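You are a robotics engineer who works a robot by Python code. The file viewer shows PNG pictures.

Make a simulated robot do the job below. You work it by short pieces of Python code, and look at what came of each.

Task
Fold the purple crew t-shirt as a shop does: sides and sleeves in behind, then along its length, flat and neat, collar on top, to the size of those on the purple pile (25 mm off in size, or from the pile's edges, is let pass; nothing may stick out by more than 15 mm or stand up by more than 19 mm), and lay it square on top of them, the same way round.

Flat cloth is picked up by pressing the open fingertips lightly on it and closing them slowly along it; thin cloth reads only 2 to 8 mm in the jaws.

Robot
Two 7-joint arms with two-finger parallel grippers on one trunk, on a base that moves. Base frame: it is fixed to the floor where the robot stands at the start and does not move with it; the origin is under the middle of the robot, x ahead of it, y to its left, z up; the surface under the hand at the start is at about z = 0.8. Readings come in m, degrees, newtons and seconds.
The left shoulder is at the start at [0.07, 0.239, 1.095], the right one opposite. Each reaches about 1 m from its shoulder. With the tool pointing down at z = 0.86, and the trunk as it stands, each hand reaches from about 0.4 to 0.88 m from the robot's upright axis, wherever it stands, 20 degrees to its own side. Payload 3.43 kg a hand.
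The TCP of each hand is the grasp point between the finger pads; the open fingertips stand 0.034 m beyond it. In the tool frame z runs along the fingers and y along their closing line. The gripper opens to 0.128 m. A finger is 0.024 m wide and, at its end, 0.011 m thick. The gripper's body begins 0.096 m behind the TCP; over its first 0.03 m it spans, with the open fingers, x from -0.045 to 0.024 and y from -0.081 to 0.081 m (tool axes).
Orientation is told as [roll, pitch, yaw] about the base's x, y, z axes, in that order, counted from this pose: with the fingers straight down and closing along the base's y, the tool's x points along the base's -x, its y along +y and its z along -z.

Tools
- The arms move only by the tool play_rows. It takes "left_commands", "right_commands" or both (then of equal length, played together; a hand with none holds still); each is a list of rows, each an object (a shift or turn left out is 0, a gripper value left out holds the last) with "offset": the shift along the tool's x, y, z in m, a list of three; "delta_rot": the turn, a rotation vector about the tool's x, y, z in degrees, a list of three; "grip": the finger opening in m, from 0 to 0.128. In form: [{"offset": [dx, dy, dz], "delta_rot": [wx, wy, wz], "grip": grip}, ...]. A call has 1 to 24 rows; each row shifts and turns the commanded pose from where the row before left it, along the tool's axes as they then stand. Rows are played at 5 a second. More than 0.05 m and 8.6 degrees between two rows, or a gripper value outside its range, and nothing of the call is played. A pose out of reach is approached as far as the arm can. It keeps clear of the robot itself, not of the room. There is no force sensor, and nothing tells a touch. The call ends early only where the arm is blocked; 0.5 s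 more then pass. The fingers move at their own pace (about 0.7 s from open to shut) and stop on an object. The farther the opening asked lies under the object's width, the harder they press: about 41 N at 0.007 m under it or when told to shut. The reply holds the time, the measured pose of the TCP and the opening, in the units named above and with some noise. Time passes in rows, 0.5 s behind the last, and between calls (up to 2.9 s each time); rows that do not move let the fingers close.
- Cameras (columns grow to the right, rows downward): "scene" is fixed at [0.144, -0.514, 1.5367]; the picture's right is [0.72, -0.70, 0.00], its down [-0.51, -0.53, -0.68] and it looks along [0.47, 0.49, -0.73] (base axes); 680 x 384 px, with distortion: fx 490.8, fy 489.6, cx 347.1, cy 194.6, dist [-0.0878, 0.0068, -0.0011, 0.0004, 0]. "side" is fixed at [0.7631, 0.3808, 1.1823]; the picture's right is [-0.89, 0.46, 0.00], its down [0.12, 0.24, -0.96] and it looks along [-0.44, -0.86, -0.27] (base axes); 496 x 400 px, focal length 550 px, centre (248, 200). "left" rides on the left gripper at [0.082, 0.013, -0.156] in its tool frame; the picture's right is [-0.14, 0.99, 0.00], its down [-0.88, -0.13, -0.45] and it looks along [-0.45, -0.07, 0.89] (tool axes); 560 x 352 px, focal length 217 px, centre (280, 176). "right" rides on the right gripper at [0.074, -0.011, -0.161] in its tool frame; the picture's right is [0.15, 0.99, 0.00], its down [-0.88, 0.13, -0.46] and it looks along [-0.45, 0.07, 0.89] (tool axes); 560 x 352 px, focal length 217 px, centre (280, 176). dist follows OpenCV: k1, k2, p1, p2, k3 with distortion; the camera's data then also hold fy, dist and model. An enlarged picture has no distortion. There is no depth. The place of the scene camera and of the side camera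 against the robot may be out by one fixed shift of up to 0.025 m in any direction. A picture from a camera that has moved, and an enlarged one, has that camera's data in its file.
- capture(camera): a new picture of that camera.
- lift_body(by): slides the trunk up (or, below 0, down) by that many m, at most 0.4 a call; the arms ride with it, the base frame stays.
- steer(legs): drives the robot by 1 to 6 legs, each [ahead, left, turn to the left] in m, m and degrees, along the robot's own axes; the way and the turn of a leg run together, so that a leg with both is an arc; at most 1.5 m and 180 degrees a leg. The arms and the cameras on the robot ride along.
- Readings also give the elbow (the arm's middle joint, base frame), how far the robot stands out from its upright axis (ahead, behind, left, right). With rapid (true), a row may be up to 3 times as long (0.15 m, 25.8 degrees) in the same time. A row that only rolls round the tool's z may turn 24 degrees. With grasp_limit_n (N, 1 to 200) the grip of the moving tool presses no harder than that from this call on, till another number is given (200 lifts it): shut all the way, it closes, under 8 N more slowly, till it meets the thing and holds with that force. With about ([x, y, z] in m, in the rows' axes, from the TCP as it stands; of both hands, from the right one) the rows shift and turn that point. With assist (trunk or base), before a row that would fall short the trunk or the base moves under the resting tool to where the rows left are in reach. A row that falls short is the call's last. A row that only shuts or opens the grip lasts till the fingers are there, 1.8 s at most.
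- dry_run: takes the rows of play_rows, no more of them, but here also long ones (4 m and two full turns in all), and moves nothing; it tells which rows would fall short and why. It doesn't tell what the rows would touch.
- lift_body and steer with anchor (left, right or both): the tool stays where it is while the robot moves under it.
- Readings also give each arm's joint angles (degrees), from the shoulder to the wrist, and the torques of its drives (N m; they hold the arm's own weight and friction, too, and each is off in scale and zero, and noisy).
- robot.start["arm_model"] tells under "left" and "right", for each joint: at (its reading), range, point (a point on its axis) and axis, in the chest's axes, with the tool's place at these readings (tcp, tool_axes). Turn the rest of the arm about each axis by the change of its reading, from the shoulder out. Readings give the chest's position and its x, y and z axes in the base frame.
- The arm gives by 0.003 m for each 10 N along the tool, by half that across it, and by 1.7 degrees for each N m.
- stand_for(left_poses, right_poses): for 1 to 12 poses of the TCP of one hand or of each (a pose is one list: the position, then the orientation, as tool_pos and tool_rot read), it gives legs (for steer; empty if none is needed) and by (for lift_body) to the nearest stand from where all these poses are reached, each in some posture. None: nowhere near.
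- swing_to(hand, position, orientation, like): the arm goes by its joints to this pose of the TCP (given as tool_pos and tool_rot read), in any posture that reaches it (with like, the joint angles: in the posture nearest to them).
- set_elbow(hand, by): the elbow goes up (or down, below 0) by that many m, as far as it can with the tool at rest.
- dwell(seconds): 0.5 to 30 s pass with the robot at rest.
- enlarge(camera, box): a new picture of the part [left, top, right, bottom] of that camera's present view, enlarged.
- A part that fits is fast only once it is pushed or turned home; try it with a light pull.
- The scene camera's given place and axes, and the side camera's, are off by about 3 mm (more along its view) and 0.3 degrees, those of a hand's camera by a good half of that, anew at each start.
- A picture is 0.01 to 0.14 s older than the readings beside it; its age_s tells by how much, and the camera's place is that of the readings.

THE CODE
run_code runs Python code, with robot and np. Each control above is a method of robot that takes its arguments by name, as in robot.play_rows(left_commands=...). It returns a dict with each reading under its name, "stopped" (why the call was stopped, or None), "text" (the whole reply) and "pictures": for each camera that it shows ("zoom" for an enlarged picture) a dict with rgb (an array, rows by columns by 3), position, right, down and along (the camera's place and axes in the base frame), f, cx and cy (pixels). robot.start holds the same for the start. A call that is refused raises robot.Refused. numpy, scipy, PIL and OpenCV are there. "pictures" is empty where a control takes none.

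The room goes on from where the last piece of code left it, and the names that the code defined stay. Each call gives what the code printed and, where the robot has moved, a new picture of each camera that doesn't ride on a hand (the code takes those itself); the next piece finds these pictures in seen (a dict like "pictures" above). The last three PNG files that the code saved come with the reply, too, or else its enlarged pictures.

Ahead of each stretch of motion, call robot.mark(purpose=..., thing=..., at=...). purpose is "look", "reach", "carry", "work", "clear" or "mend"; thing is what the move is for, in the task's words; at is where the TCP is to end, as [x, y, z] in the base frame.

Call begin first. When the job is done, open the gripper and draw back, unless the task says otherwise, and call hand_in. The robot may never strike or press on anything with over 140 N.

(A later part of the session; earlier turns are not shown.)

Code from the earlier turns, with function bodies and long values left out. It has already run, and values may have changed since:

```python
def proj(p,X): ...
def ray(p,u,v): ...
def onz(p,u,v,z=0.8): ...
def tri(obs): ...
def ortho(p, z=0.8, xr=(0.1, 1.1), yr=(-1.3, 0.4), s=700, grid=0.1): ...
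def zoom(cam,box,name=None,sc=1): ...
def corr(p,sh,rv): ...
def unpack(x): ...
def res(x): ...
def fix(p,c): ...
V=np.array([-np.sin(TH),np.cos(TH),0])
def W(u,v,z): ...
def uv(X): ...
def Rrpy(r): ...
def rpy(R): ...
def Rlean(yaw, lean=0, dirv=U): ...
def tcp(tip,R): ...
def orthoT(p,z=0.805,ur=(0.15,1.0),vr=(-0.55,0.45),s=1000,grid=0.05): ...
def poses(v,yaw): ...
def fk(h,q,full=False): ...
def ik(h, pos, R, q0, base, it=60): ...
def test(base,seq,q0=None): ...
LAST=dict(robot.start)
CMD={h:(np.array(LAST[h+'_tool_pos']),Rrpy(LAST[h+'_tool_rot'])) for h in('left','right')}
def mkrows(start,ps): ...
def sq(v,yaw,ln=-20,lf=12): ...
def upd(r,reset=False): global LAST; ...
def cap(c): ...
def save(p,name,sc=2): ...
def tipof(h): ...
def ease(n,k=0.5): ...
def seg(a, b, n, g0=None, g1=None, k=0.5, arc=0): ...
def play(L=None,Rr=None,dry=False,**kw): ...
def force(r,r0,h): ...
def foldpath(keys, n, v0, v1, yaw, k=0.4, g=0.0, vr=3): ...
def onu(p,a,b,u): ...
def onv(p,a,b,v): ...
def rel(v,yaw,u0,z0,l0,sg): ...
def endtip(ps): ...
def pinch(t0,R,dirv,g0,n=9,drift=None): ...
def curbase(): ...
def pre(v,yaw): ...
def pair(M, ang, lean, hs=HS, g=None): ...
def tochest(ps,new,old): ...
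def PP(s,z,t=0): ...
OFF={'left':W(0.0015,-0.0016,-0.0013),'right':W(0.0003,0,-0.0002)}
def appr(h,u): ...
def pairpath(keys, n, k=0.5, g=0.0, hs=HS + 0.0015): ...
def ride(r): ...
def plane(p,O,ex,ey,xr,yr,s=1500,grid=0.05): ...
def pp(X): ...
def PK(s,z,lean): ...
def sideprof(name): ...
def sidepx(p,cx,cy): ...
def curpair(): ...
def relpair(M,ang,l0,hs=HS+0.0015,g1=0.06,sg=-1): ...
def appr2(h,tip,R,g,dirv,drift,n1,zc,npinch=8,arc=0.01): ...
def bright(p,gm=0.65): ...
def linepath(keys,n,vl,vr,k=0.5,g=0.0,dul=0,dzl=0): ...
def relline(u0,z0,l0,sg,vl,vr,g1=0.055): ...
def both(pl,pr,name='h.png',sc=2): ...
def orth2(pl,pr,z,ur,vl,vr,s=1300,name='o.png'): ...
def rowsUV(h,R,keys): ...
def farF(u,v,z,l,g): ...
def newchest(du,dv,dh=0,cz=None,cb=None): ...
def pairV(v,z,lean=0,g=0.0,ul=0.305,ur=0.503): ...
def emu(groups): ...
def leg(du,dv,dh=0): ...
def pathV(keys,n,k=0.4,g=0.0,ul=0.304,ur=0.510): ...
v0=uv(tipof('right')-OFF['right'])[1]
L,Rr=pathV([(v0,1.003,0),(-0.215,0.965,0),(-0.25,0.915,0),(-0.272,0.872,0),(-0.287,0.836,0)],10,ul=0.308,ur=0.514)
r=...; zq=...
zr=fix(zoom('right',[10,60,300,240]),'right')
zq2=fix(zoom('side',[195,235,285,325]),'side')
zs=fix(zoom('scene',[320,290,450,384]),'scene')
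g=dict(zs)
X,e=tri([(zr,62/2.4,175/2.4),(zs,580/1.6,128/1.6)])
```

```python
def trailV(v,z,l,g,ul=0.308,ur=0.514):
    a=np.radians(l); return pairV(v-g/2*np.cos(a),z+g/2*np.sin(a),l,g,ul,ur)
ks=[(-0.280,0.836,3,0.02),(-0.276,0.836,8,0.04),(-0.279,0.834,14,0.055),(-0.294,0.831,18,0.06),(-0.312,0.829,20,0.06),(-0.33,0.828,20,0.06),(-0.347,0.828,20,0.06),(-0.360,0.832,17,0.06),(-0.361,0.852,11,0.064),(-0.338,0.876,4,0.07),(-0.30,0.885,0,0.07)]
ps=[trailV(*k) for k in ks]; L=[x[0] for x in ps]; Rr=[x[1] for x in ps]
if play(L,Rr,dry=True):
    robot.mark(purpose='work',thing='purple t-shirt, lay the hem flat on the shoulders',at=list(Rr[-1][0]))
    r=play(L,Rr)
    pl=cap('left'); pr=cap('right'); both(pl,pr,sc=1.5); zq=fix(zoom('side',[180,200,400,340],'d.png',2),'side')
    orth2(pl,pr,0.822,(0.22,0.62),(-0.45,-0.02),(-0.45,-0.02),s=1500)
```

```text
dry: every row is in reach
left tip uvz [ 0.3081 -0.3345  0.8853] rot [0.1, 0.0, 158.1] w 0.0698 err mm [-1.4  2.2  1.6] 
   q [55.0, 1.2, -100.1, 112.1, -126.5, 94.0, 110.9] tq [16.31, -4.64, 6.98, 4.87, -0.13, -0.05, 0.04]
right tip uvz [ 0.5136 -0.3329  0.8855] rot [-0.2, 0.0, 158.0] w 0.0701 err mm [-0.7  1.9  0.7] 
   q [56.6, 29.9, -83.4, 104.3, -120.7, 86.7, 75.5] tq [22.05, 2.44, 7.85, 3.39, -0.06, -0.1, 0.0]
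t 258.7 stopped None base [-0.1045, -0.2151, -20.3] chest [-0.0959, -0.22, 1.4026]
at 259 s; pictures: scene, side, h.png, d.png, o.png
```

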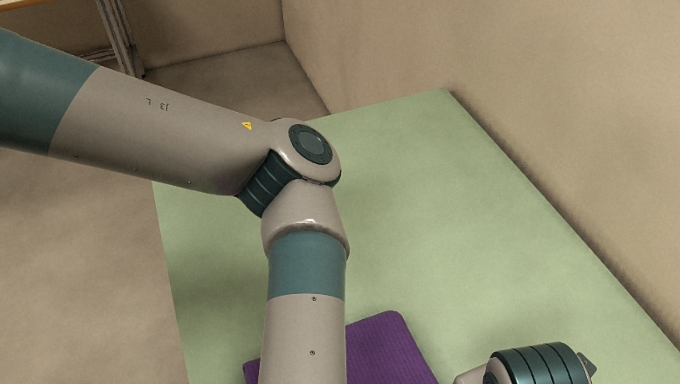

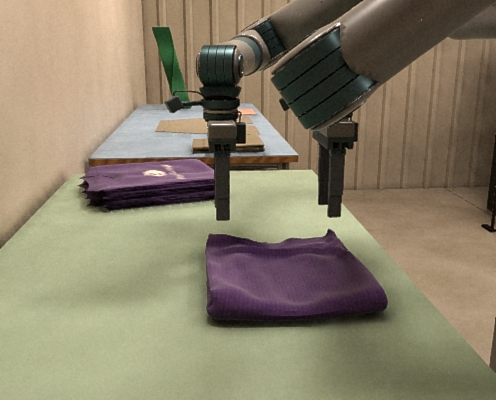

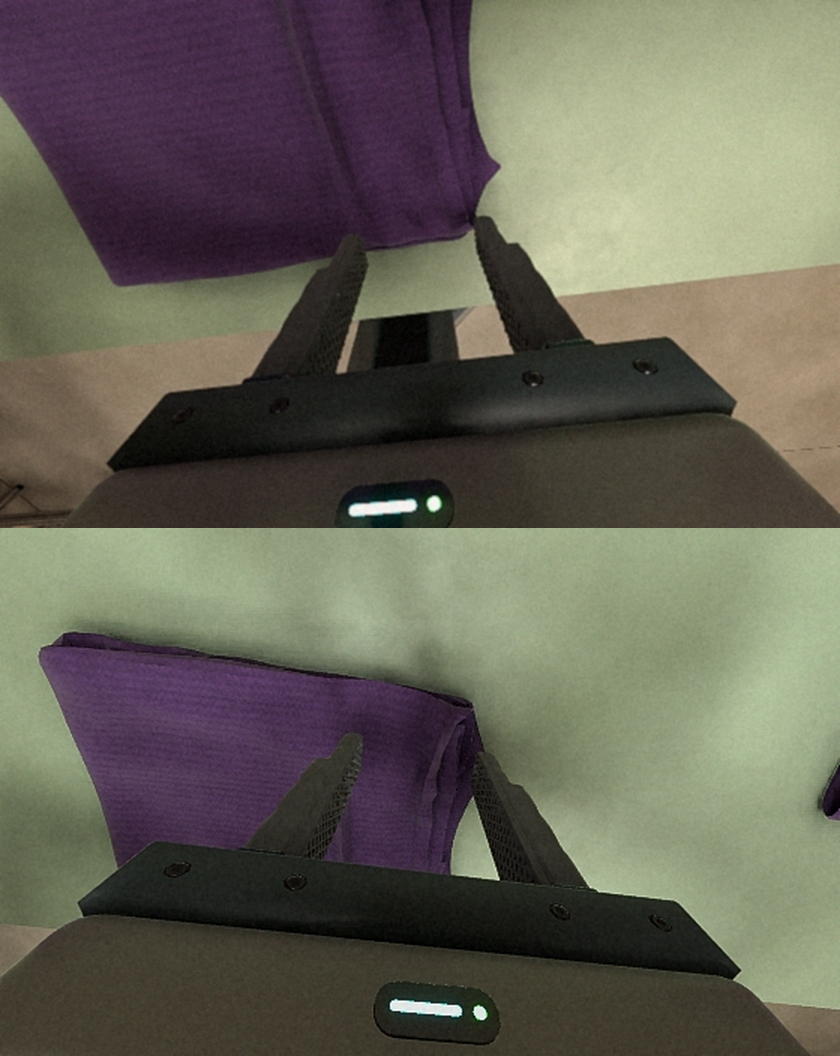

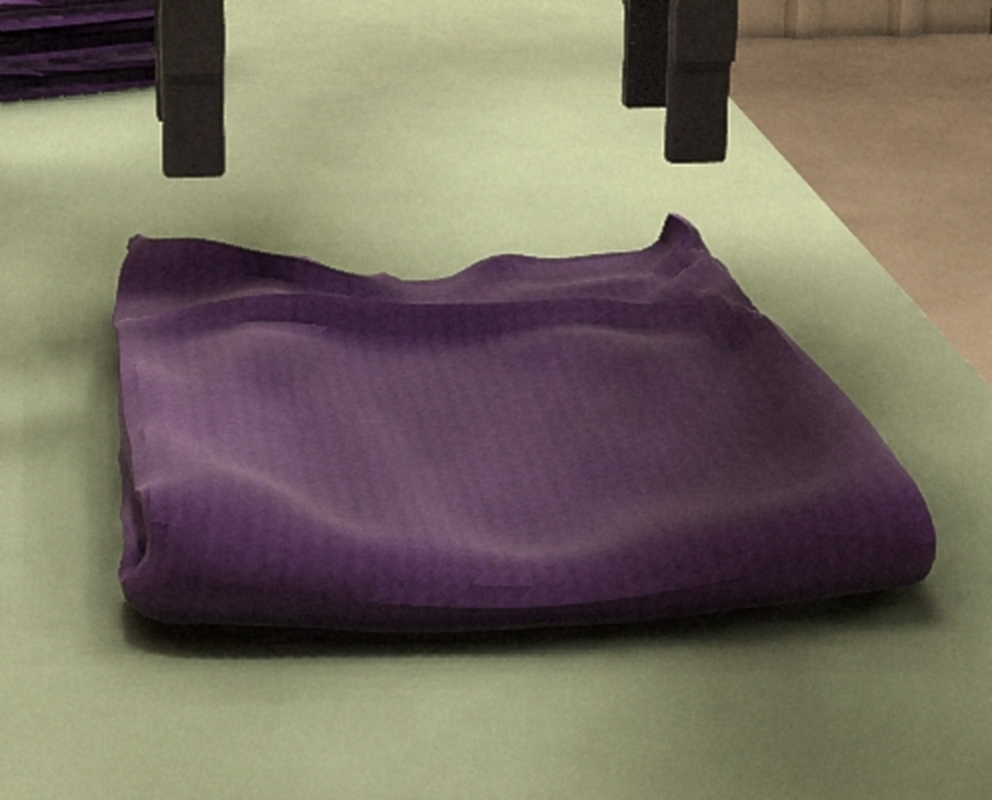

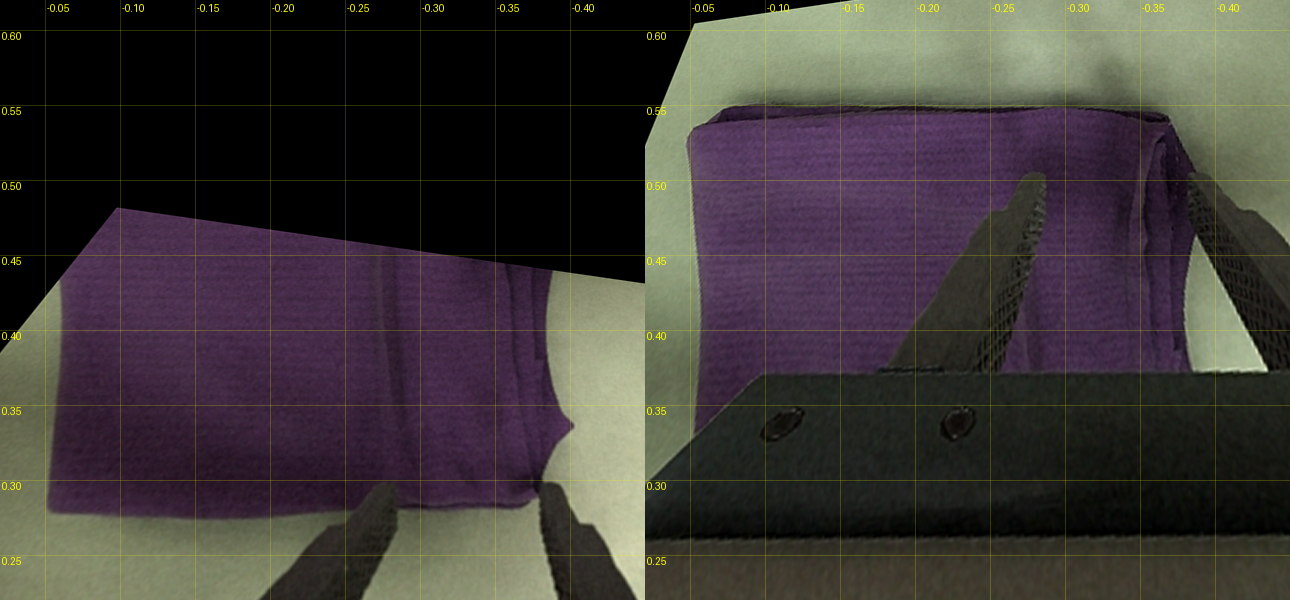

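```python
HS2=0.104
def kp(s,z,lean,g=0.0): 
    k=PK(s,z,lean); a,b=pair(np.array(k[:3]),k[3],k[4],HS2,g); return a,b
def chestat(u,v,h,cz): X=W(u+0.008,v,0); return (X[0],X[1],h,cz)
print(uv(np.array(LAST['robot x, y, heading'][:2]+[0])))
def pr_(u,v,z,ang,l=0): return pair(W(u,v,z),ang,l,HS2,0.0)
for u,v,h,cz in[(0.0,-0.63,-22,1.403),(0.04,-0.63,-22,1.403),(0.04,-0.63,-30,1.403),(0.04,-0.63,-30,1.32),(0.07,-0.63,-30,1.32),(0.07,-0.63,-22,1.32)]:
    print(u,v,h,cz); nc=chestat(u,v,h,cz)
    emu([(curbase(),[pr_(0.412,-0.29,0.81,68),pr_(0.43,-0.29,1.0,68),pr_(0.47,-0.35,1.13,35)]),(nc,[kp(-0.02,1.13,0),kp(0.03,1.075,5),kp(0.14,0.98,12),kp(0.227,0.893,15),kp(0.29,0.895,25),kp(0.365,0.895,28),kp(0.33,0.96,25)])])
```

```text
[-0.01631283 -0.23858364  0.        ]
0.0 -0.63 -22 1.403
dry: every row is in reach
0.04 -0.63 -22 1.403
dry: every row is in reach
0.04 -0.63 -30 1.403
dry: every row is in reach
0.04 -0.63 -30 1.32
dry: every row is in reach
0.07 -0.63 -30 1.32
dry: every row is in reach
0.07 -0.63 -22 1.32
dry: every row is in reach
at 259 s; pictures: scene, side
```

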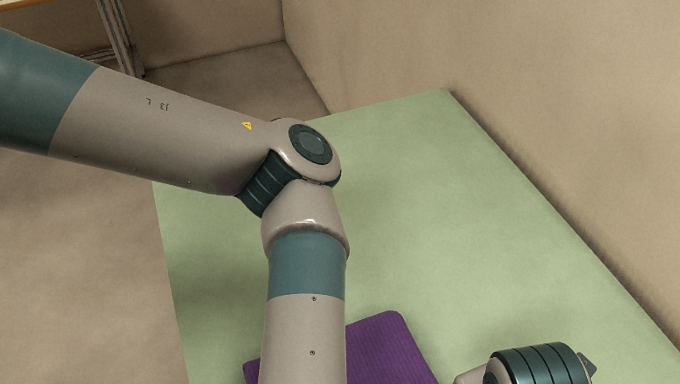

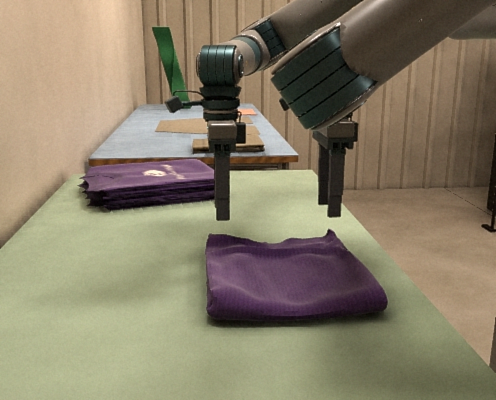

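```python
g0=0.068; vc=-0.314; zc=0.806; ul,ur=0.308,0.516
ps=[pairV(-0.325,0.865,0,g0,ul,ur),pairV(-0.317,0.84,0,g0,ul,ur),pairV(vc,0.822,0,g0,ul,ur),pairV(vc,0.811,0,g0,ul,ur),pairV(vc,zc,0,g0,ul,ur)]
n=10
for i in range(n+1):
    g=g0*(1-i/n); d=min(0.0255,g0*(i+1)/n/2)
    if i==0: d=0.002
    ps.append(pairV(vc+d,zc,0,g,ul,ur))
ps.append(ps[-1])
L=[x[0] for x in ps]; Rr=[x[1] for x in ps]
if play(L,Rr,dry=True):
    robot.mark(purpose='reach',thing='folded purple t-shirt, corners of its open end',at=list(Rr[-1][0]))
    r=play(L,Rr)
    pl=cap('left'); pr=cap('right'); both(pl,pr,sc=2); zq=fix(zoom('side',[180,200,400,340],'d.png',2),'side')
```

```text
dry: every row is in reach
left tip uvz [ 0.3083 -0.2893  0.8087] rot [0.0, 0.1, 158.0] w 0.0079 err mm [-1.3  0.8  4. ] 
   q [51.1, 7.5, -105.6, 108.7, -133.5, 85.9, 106.5] tq [13.14, -1.63, 3.93, 3.84, 0.08, 0.05, 0.07]
right tip uvz [ 0.516  -0.287   0.8099] rot [0.3, 0.0, 157.8] w 0.0116 err mm [-0.3  1.7  4.1] 
   q [52.5, 21.7, -86.7, 91.8, -125.6, 80.9, 74.1] tq [19.3, 1.0, 5.05, 1.49, -0.46, -0.67, 0.01]
t 268.0 stopped None base [-0.1046, -0.2152, -20.3] chest [-0.0976, -0.2193, 1.4029]
at 268 s; pictures: scene, side, h.png, d.png
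```

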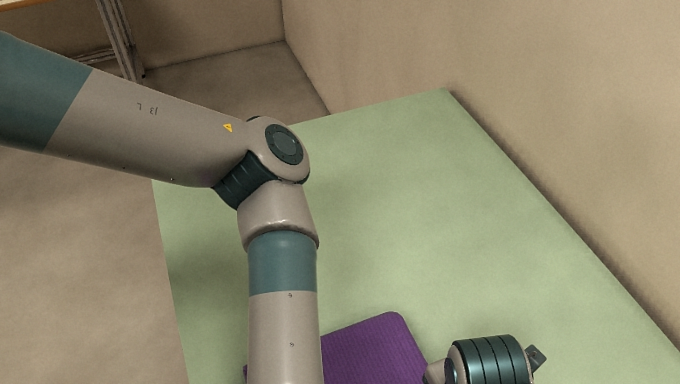

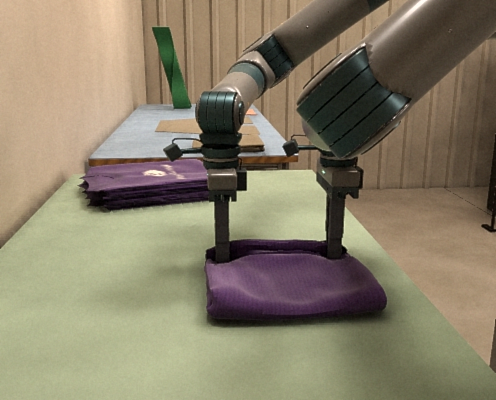

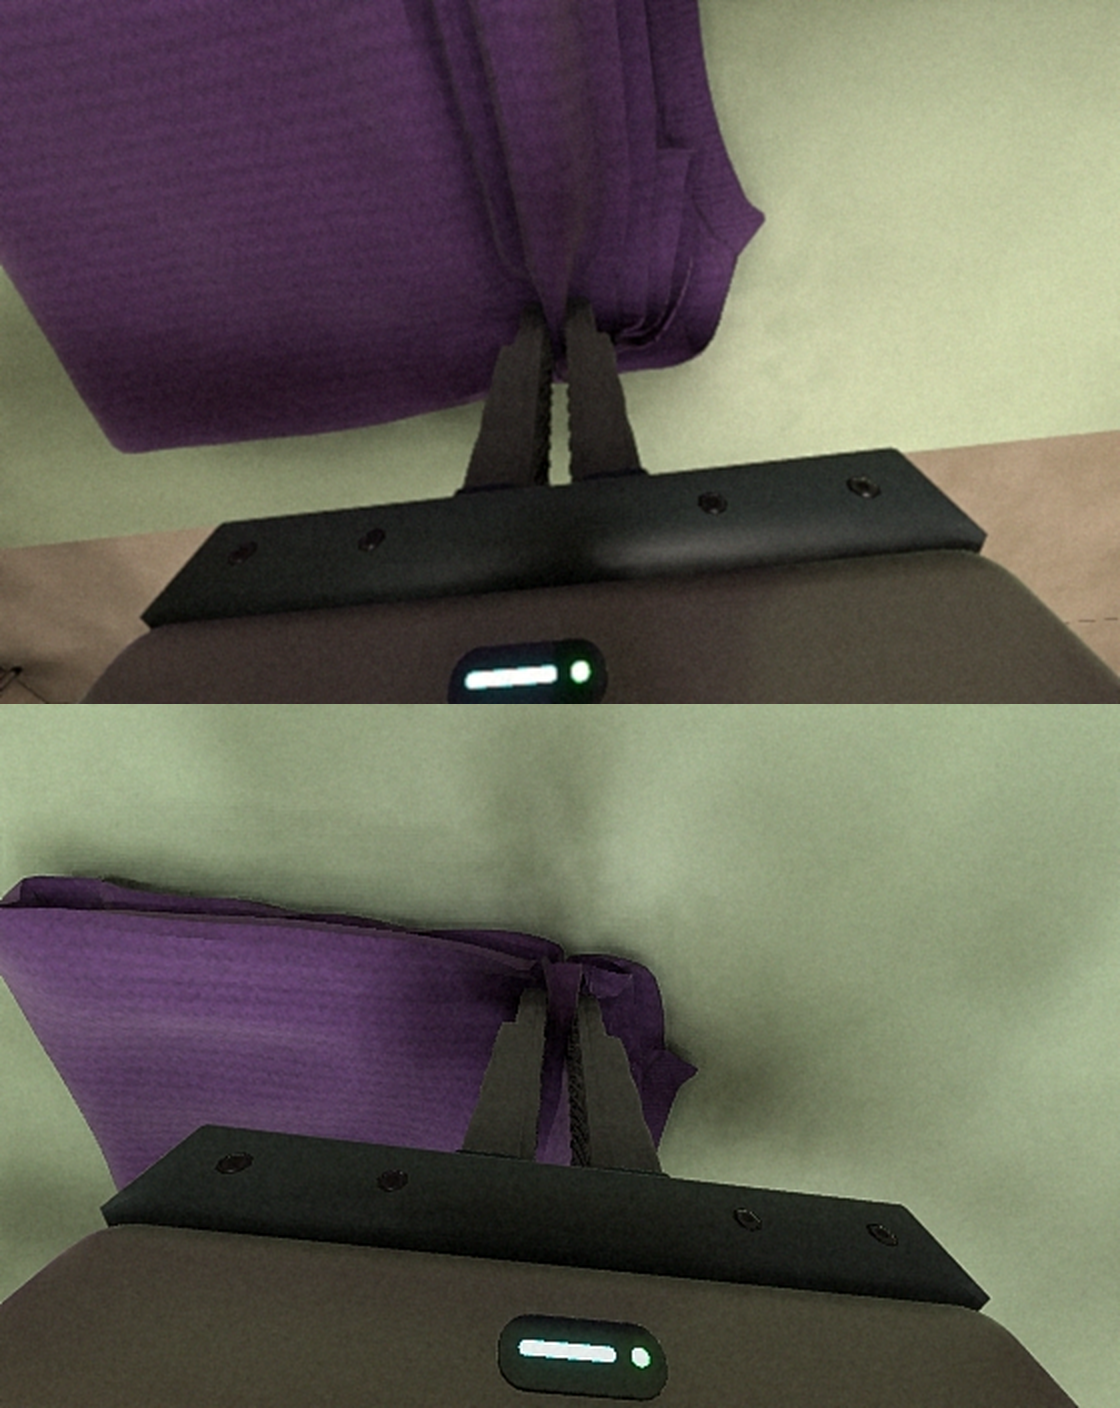

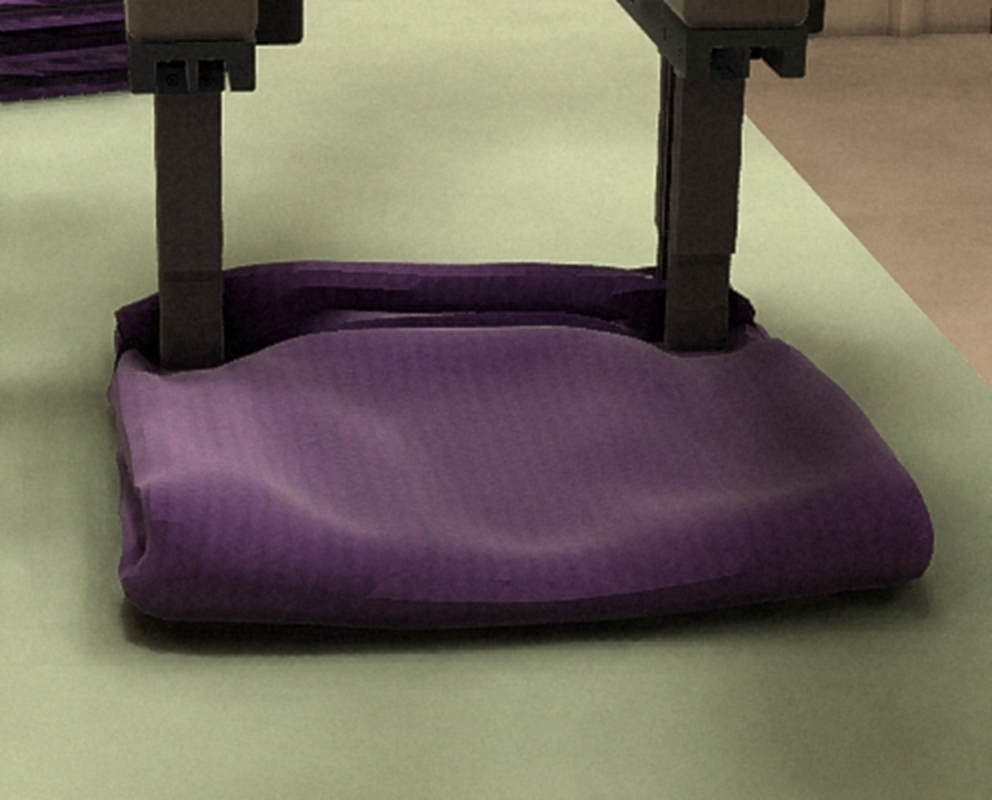

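```python
def gam(p,g=0.7): q=dict(p); q['rgb']=(255*(p['rgb']/255.)**g).astype('u1'); return q
zl=fix(zoom('left',[210,50,410,210]),'left'); save(gam(zl),'zl.png',2.4)
zr=fix(zoom('right',[220,100,380,230]),'right'); save(gam(zr),'zr.png',2.4)
orth2(gam(pl),gam(pr),0.808,(0.24,0.6),(-0.45,-0.2),(-0.45,-0.2),s=2400)
```

```text
at 268 s; pictures: zl.png, zr.png, o.png
```

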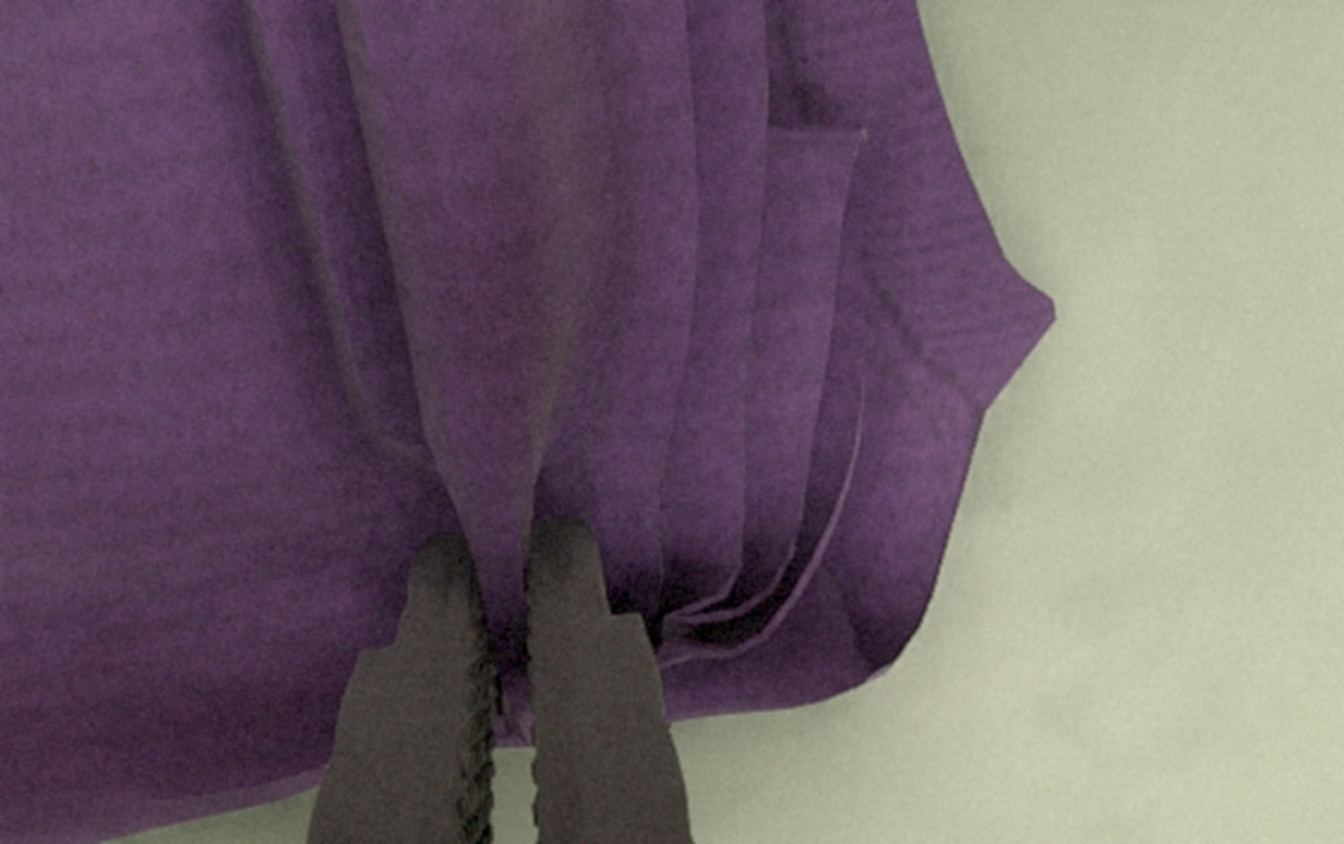

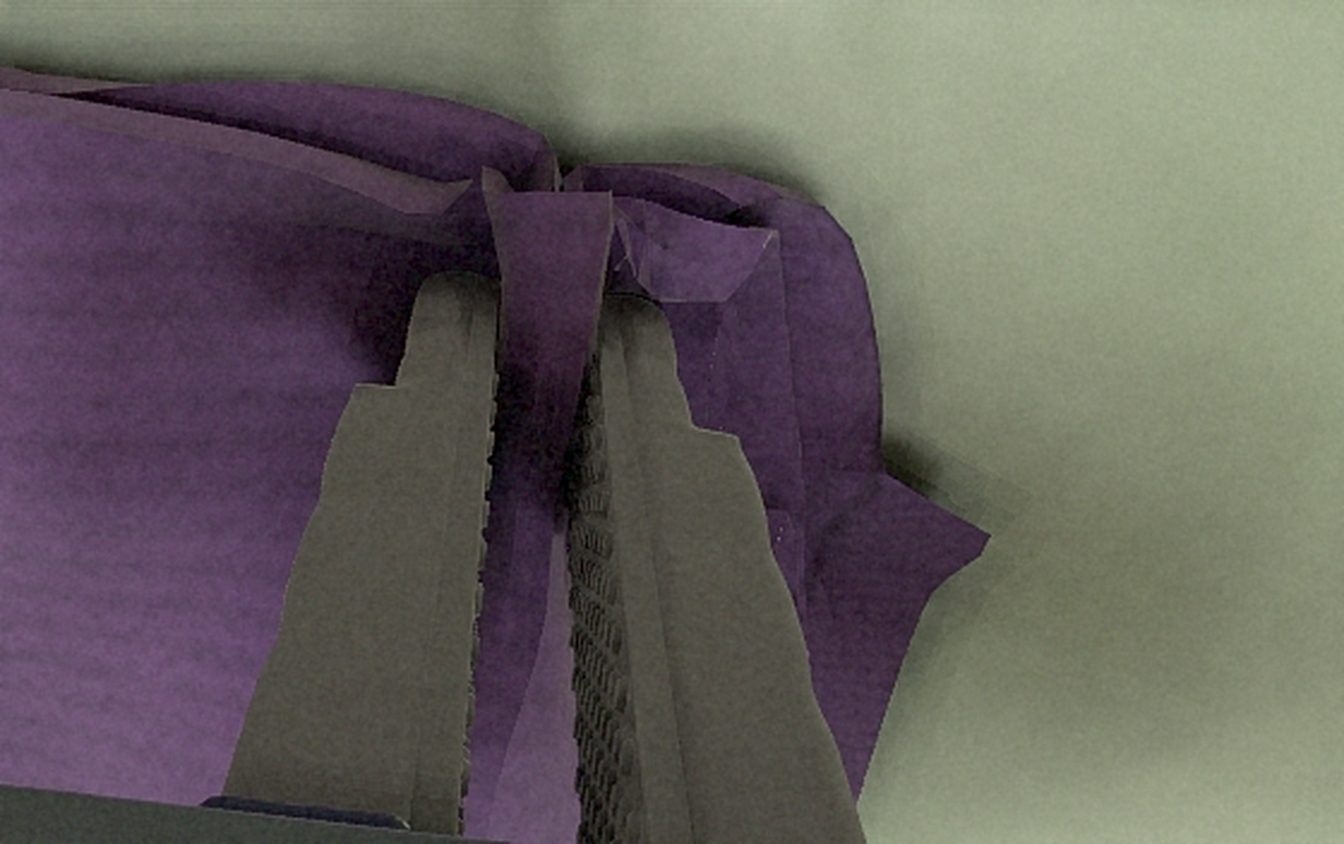

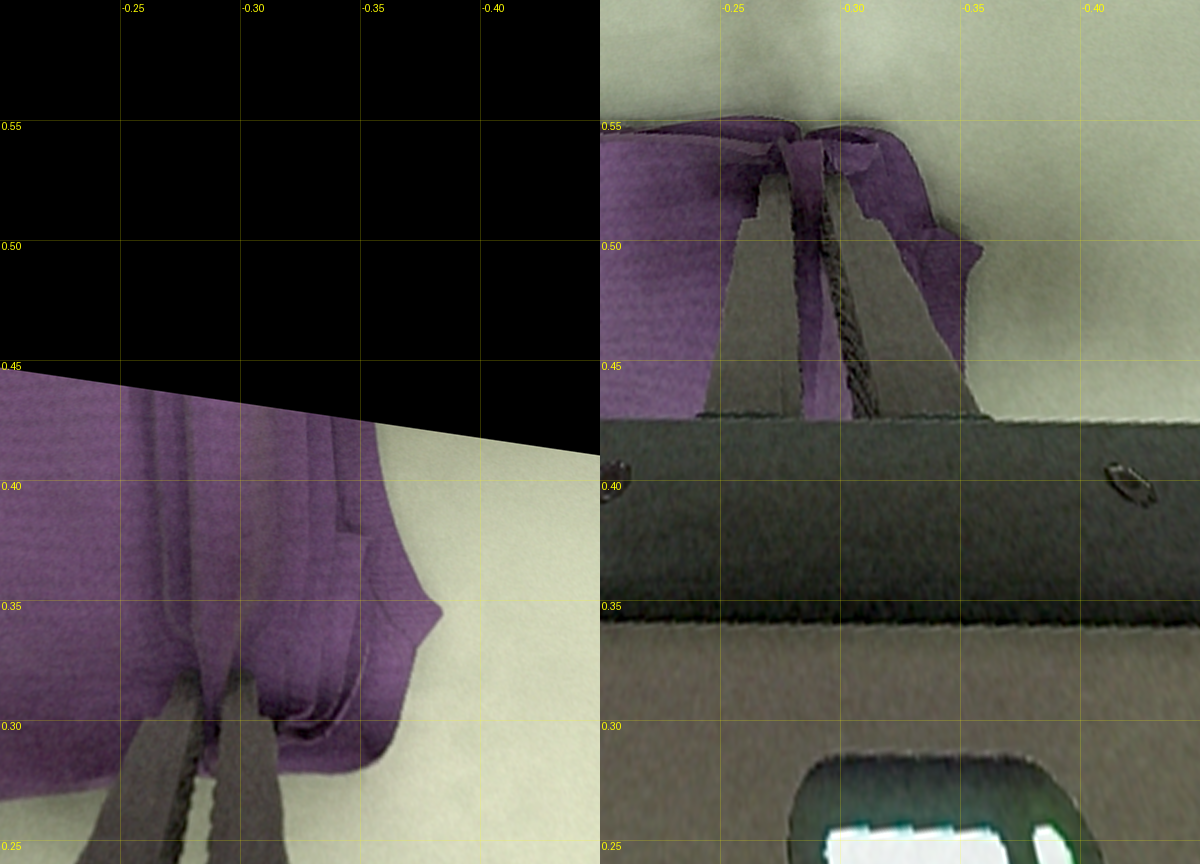

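```python
ps=[trailV(-0.2835,0.808,3,0.025,ul,ur),trailV(-0.283,0.809,9,0.045,ul,ur),trailV(-0.283,0.810,13,0.066,ul,ur),trailV(-0.283,0.810,13,0.084,ul,ur)]
L=[x[0] for x in ps]; Rr=[x[1] for x in ps]
if play(L,Rr,dry=True):
    robot.mark(purpose='mend',thing='folded purple t-shirt, grip anew to hold all layers',at=list(Rr[-1][0]))
    r=play(L,Rr)
    pl=cap('left'); pr=cap('right')
    zl=fix(zoom('left',[200,50,420,210]),'left'); save(gam(zl),'zl.png',2.2)
    zr=fix(zoom('right',[190,80,410,230]),'right'); save(gam(zr),'zr.png',2.2)
    orth2(gam(zl),gam(zr),0.808,(0.24,0.6),(-0.45,-0.2),(-0.45,-0.2),s=2400)
```

```text
dry: every row is in reach
left tip uvz [ 0.308  -0.3231  0.8205] rot [12.7, 0.1, 157.9] w 0.0844 err mm [-1.5  2.3  2.4] 
   q [49.9, 11.4, -103.7, 112.5, -138.2, 75.5, 105.6] tq [14.17, -2.34, 5.91, 4.73, -0.41, -0.59, 0.11]
right tip uvz [ 0.5161 -0.3208  0.8205] rot [12.2, 0.0, 158.0] w 0.0844 err mm [-0.2  2.7  1.3] 
   q [55.3, 19.3, -90.3, 90.9, -126.3, 91.3, 77.0] tq [22.19, 1.37, 5.42, 2.4, -0.31, 0.63, -0.07]
t 269.3 stopped None base [-0.1045, -0.2152, -20.3] chest [-0.0964, -0.2199, 1.4019]
at 269 s; pictures: scene, side, zl.png, zr.png, o.png
```

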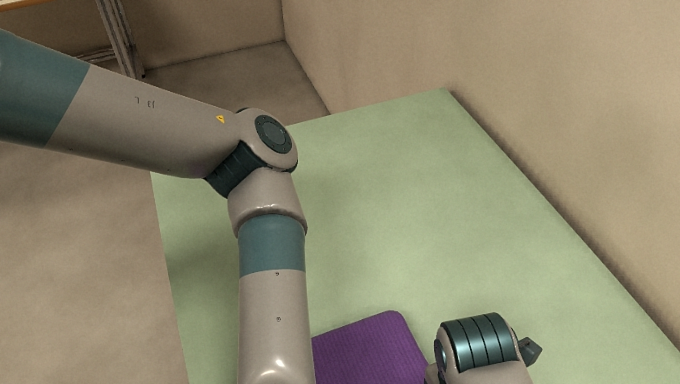

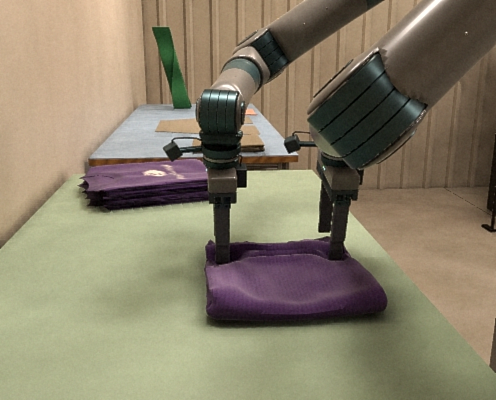

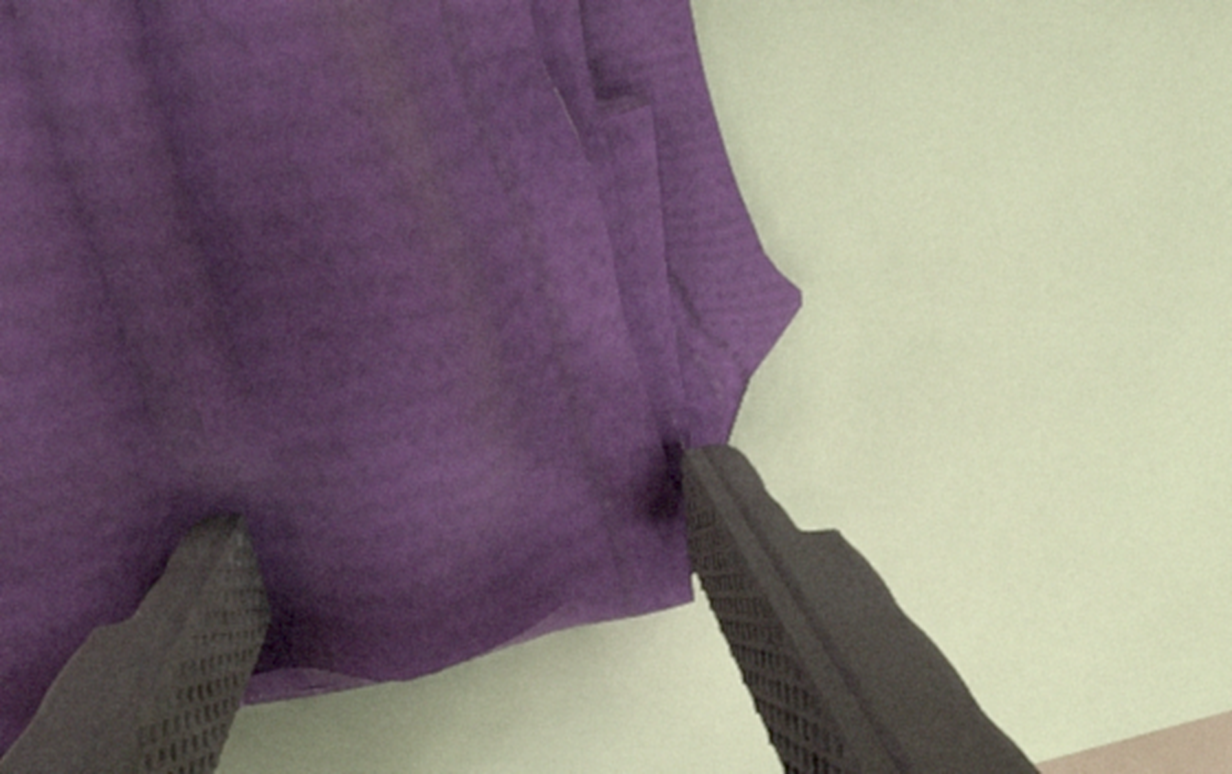

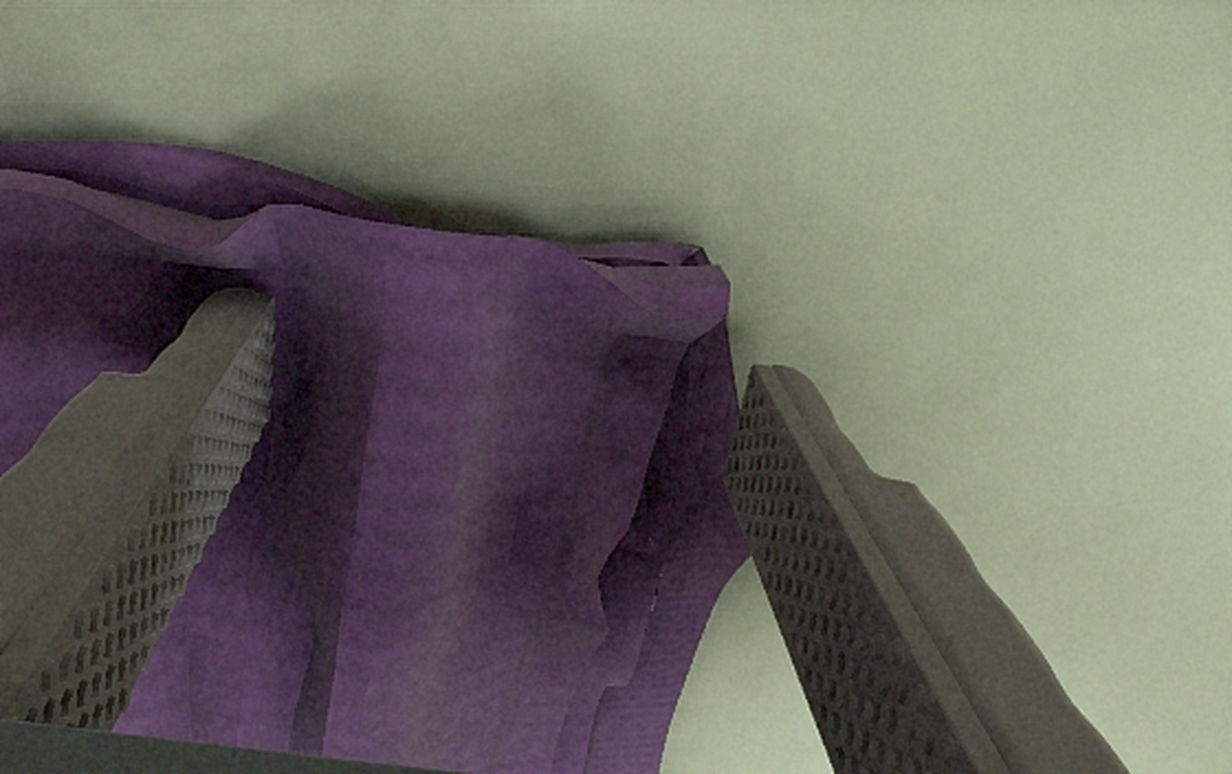

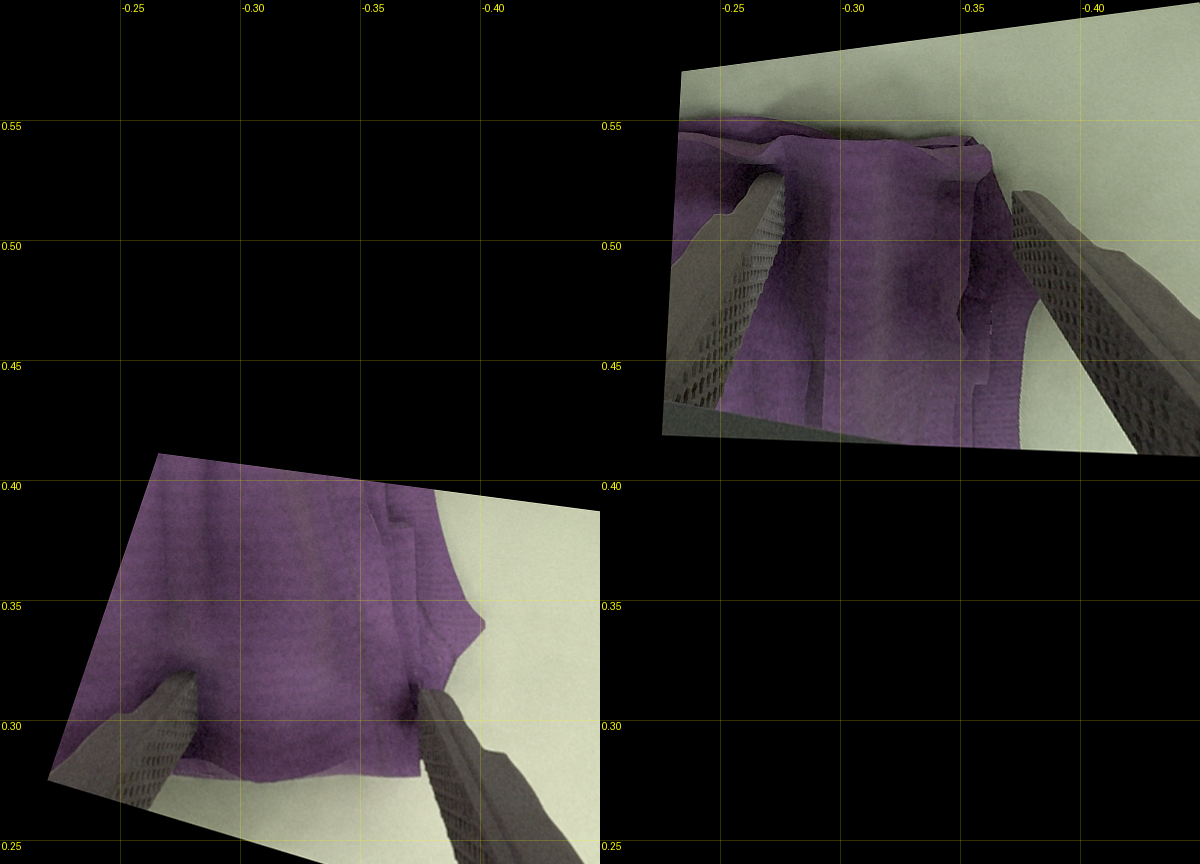

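```python
def FV(h,u,v,z,l,gp,g):
    a=np.radians(l); R=Rlean(158,l,V)
    return (tcp(W(u,v-gp/2*np.cos(a),z+gp/2*np.sin(a)),R)+OFF[h],R,g)
def sweep(h,u0,u1,vF,g0,n=11):
    lam=lambda g:-min(9,np.degrees(np.arcsin(0.0063/(g+0.008))))
    gb=0.084
    ps=[FV(h,u0,-0.285,0.822,9,gb,gb),FV(h,(u0+u1)/2,vF,0.828,3,gb,gb),FV(h,u1,vF+(gb-g0)*0.5,0.821,-2.5,gb,gb),FV(h,u1,vF,0.811,lam(g0),g0,g0),FV(h,u1,vF,0.8037,lam(g0),g0,g0),FV(h,u1,vF,0.8037,lam(g0),g0-0.002,g0)]
    for i in range(1,n+1):
        g=g0*(1-i/n); gp=max(0.016,g0*(1-(i+1)/n))
        ps.append(FV(h,u1,vF,0.8037,lam(gp),gp,g))
    ps.append(ps[-1]); return ps
L=sweep('left',0.308,0.316,-0.292,0.080); Rr=sweep('right',0.516,0.504,-0.292,0.072)
if play(L,Rr,dry=True):
    robot.mark(purpose='mend',thing='folded purple t-shirt, grip anew to hold all layers',at=list(Rr[-1][0]))
    r=play(L,Rr)
    pl=cap('left'); pr=cap('right')
    zl=fix(zoom('left',[200,50,420,210]),'left'); save(gam(zl),'zl.png',2.2)
    zr=fix(zoom('right',[190,80,410,230]),'right'); save(gam(zr),'zr.png',2.2)
    zq=fix(zoom('side',[180,200,400,340]),'side'); save(gam(zq),'d.png',2)
```

```text
dry: every row is in reach
left tip uvz [ 0.3174 -0.3008  0.8072] rot [-9.3, 0.4, 157.8] w 0.0123 err mm [-0.4  0.5  6.1] 
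   q [52.1, 0.0, -106.4, 100.4, -128.3, 92.8, 106.3] tq [11.76, -2.39, 2.7, 2.95, 0.09, -0.44, 0.02]
right tip uvz [ 0.504  -0.2989  0.8079] rot [-9.5, -0.1, 158.0] w 0.0114 err mm [-0.2  0.7  5.6] 
   q [49.6, 28.9, -84.4, 96.8, -123.7, 71.3, 70.4] tq [16.82, 2.81, 3.64, 1.59, -0.45, -0.07, -0.14]
t 273.5 stopped None base [-0.1046, -0.2152, -20.3] chest [-0.098, -0.2198, 1.4023]
at 274 s; pictures: scene, side, zl.png, zr.png, d.png
```

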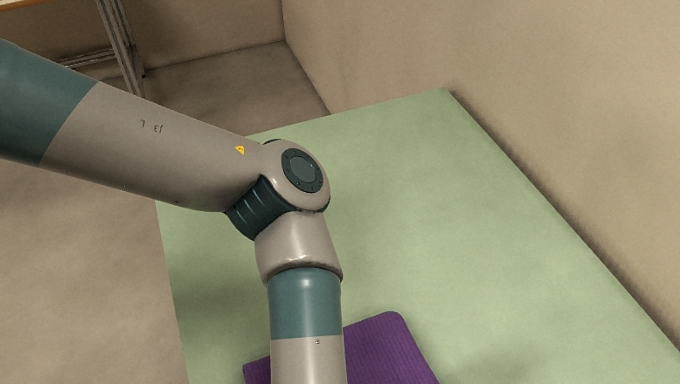

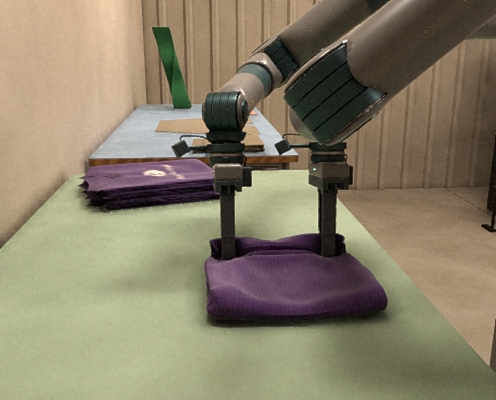

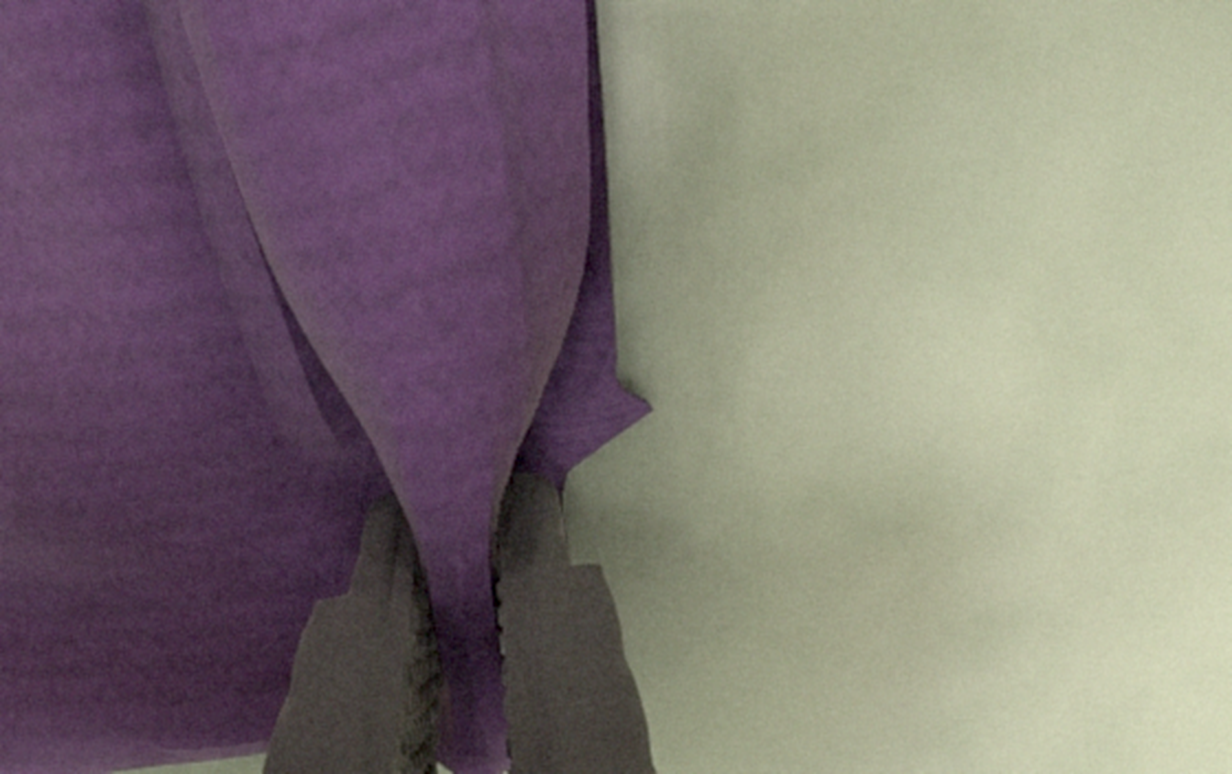

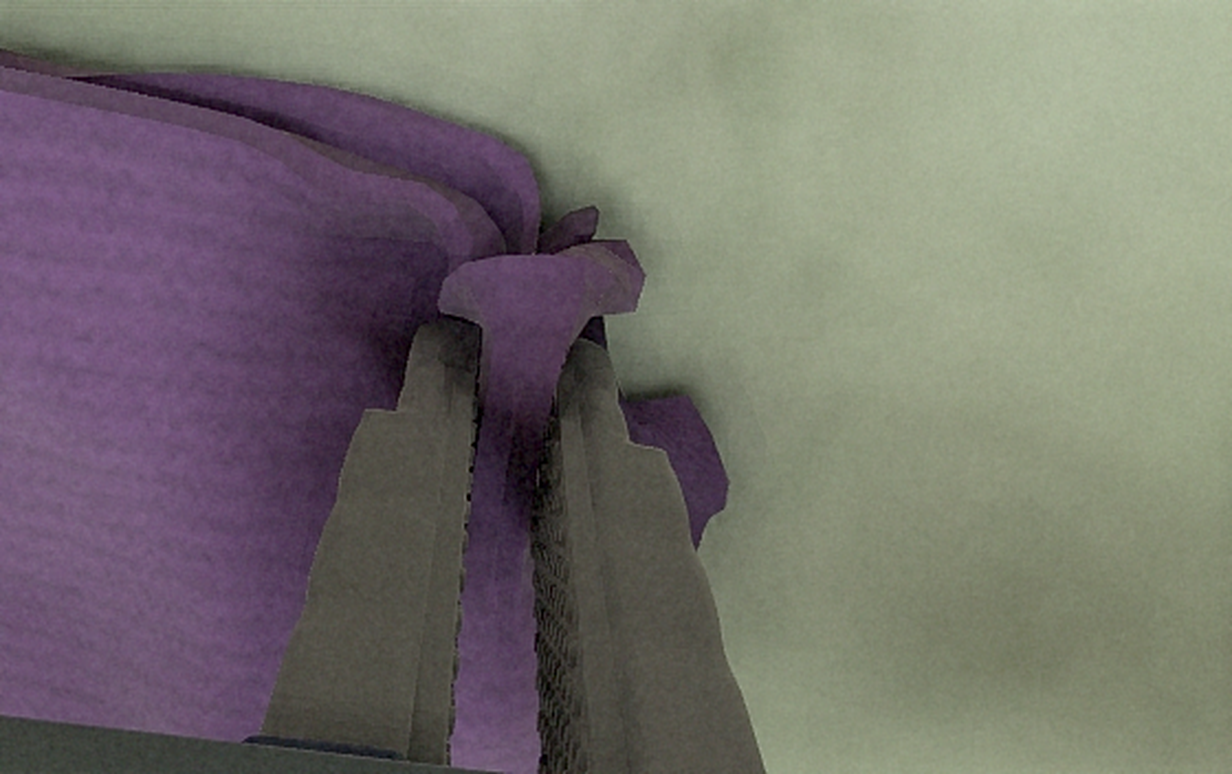

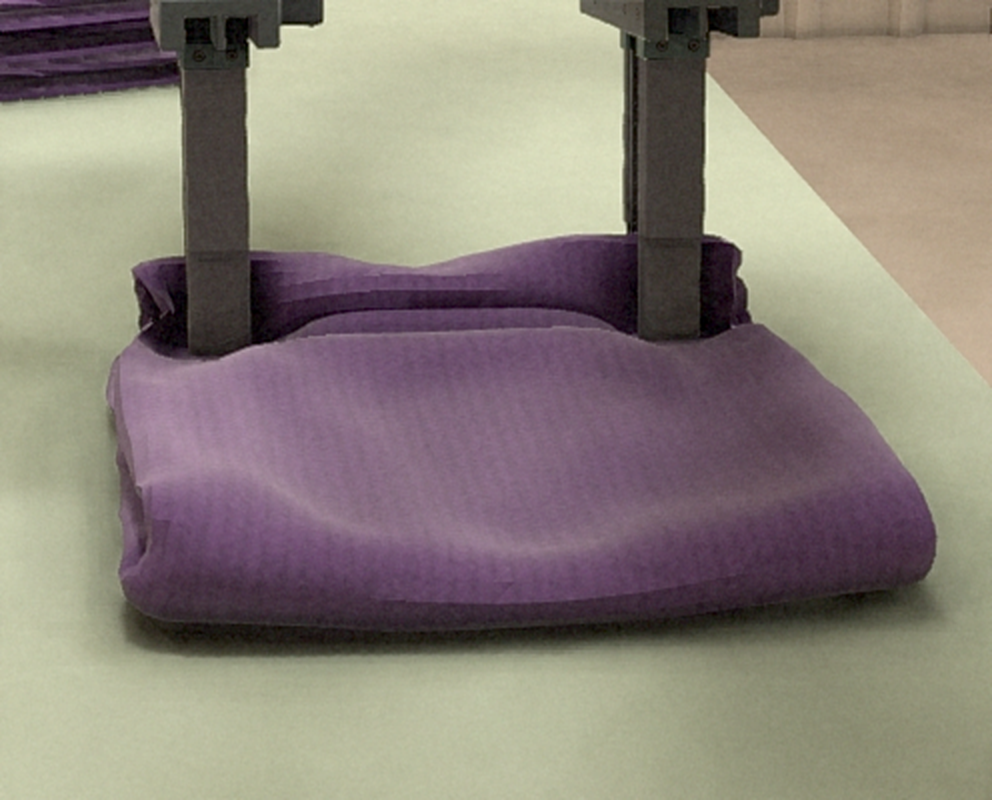

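```python
HS2=0.0945
M0=W(0.410,-0.300,0.803)
keys=[list(M0)+[68,9],list(W(0.410,-0.296,0.85))+[68,6],list(W(0.412,-0.285,0.92))+[68,2]]
L,Rr=pairpath(keys,5,k=0.3,hs=HS2)
print(np.round(L[0][1]-CMD['left'][1],2).max())
if play(L,Rr,dry=True):
    robot.mark(purpose='carry',thing='folded purple t-shirt to the purple pile',at=list(PP(0.235,0.925,-0.09)))
    r=play(L,Rr)
    pl=cap('left'); pr=cap('right'); both(gam(pl),gam(pr),sc=2)
    zq=fix(zoom('side',[170,160,410,350]),'side'); save(gam(zq),'d.png',2)
```

```text
0.02
dry: every row is in reach
left tip uvz [ 0.3179 -0.2846  0.9208] rot [-2.4, 0.0, 158.2] w 0.0118 err mm [-1.1  1.7  2.1] 
   q [58.8, 6.0, -98.3, 119.4, -121.8, 97.9, 112.4] tq [17.17, -2.85, 6.92, 4.55, 0.02, -0.15, -0.1]
right tip uvz [ 0.5059 -0.284   0.9199] rot [-2.1, -0.2, 157.7] w 0.011 err mm [-0.8  1.   0.1] 
   q [58.8, 25.5, -82.3, 106.0, -118.4, 89.5, 80.4] tq [24.11, 1.44, 7.75, 3.09, -0.27, 0.12, -0.05]
t 275.2 stopped None base [-0.1046, -0.2152, -20.3] chest [-0.0958, -0.2201, 1.4025]
at 277 s; pictures: scene, side, h.png, d.png
```

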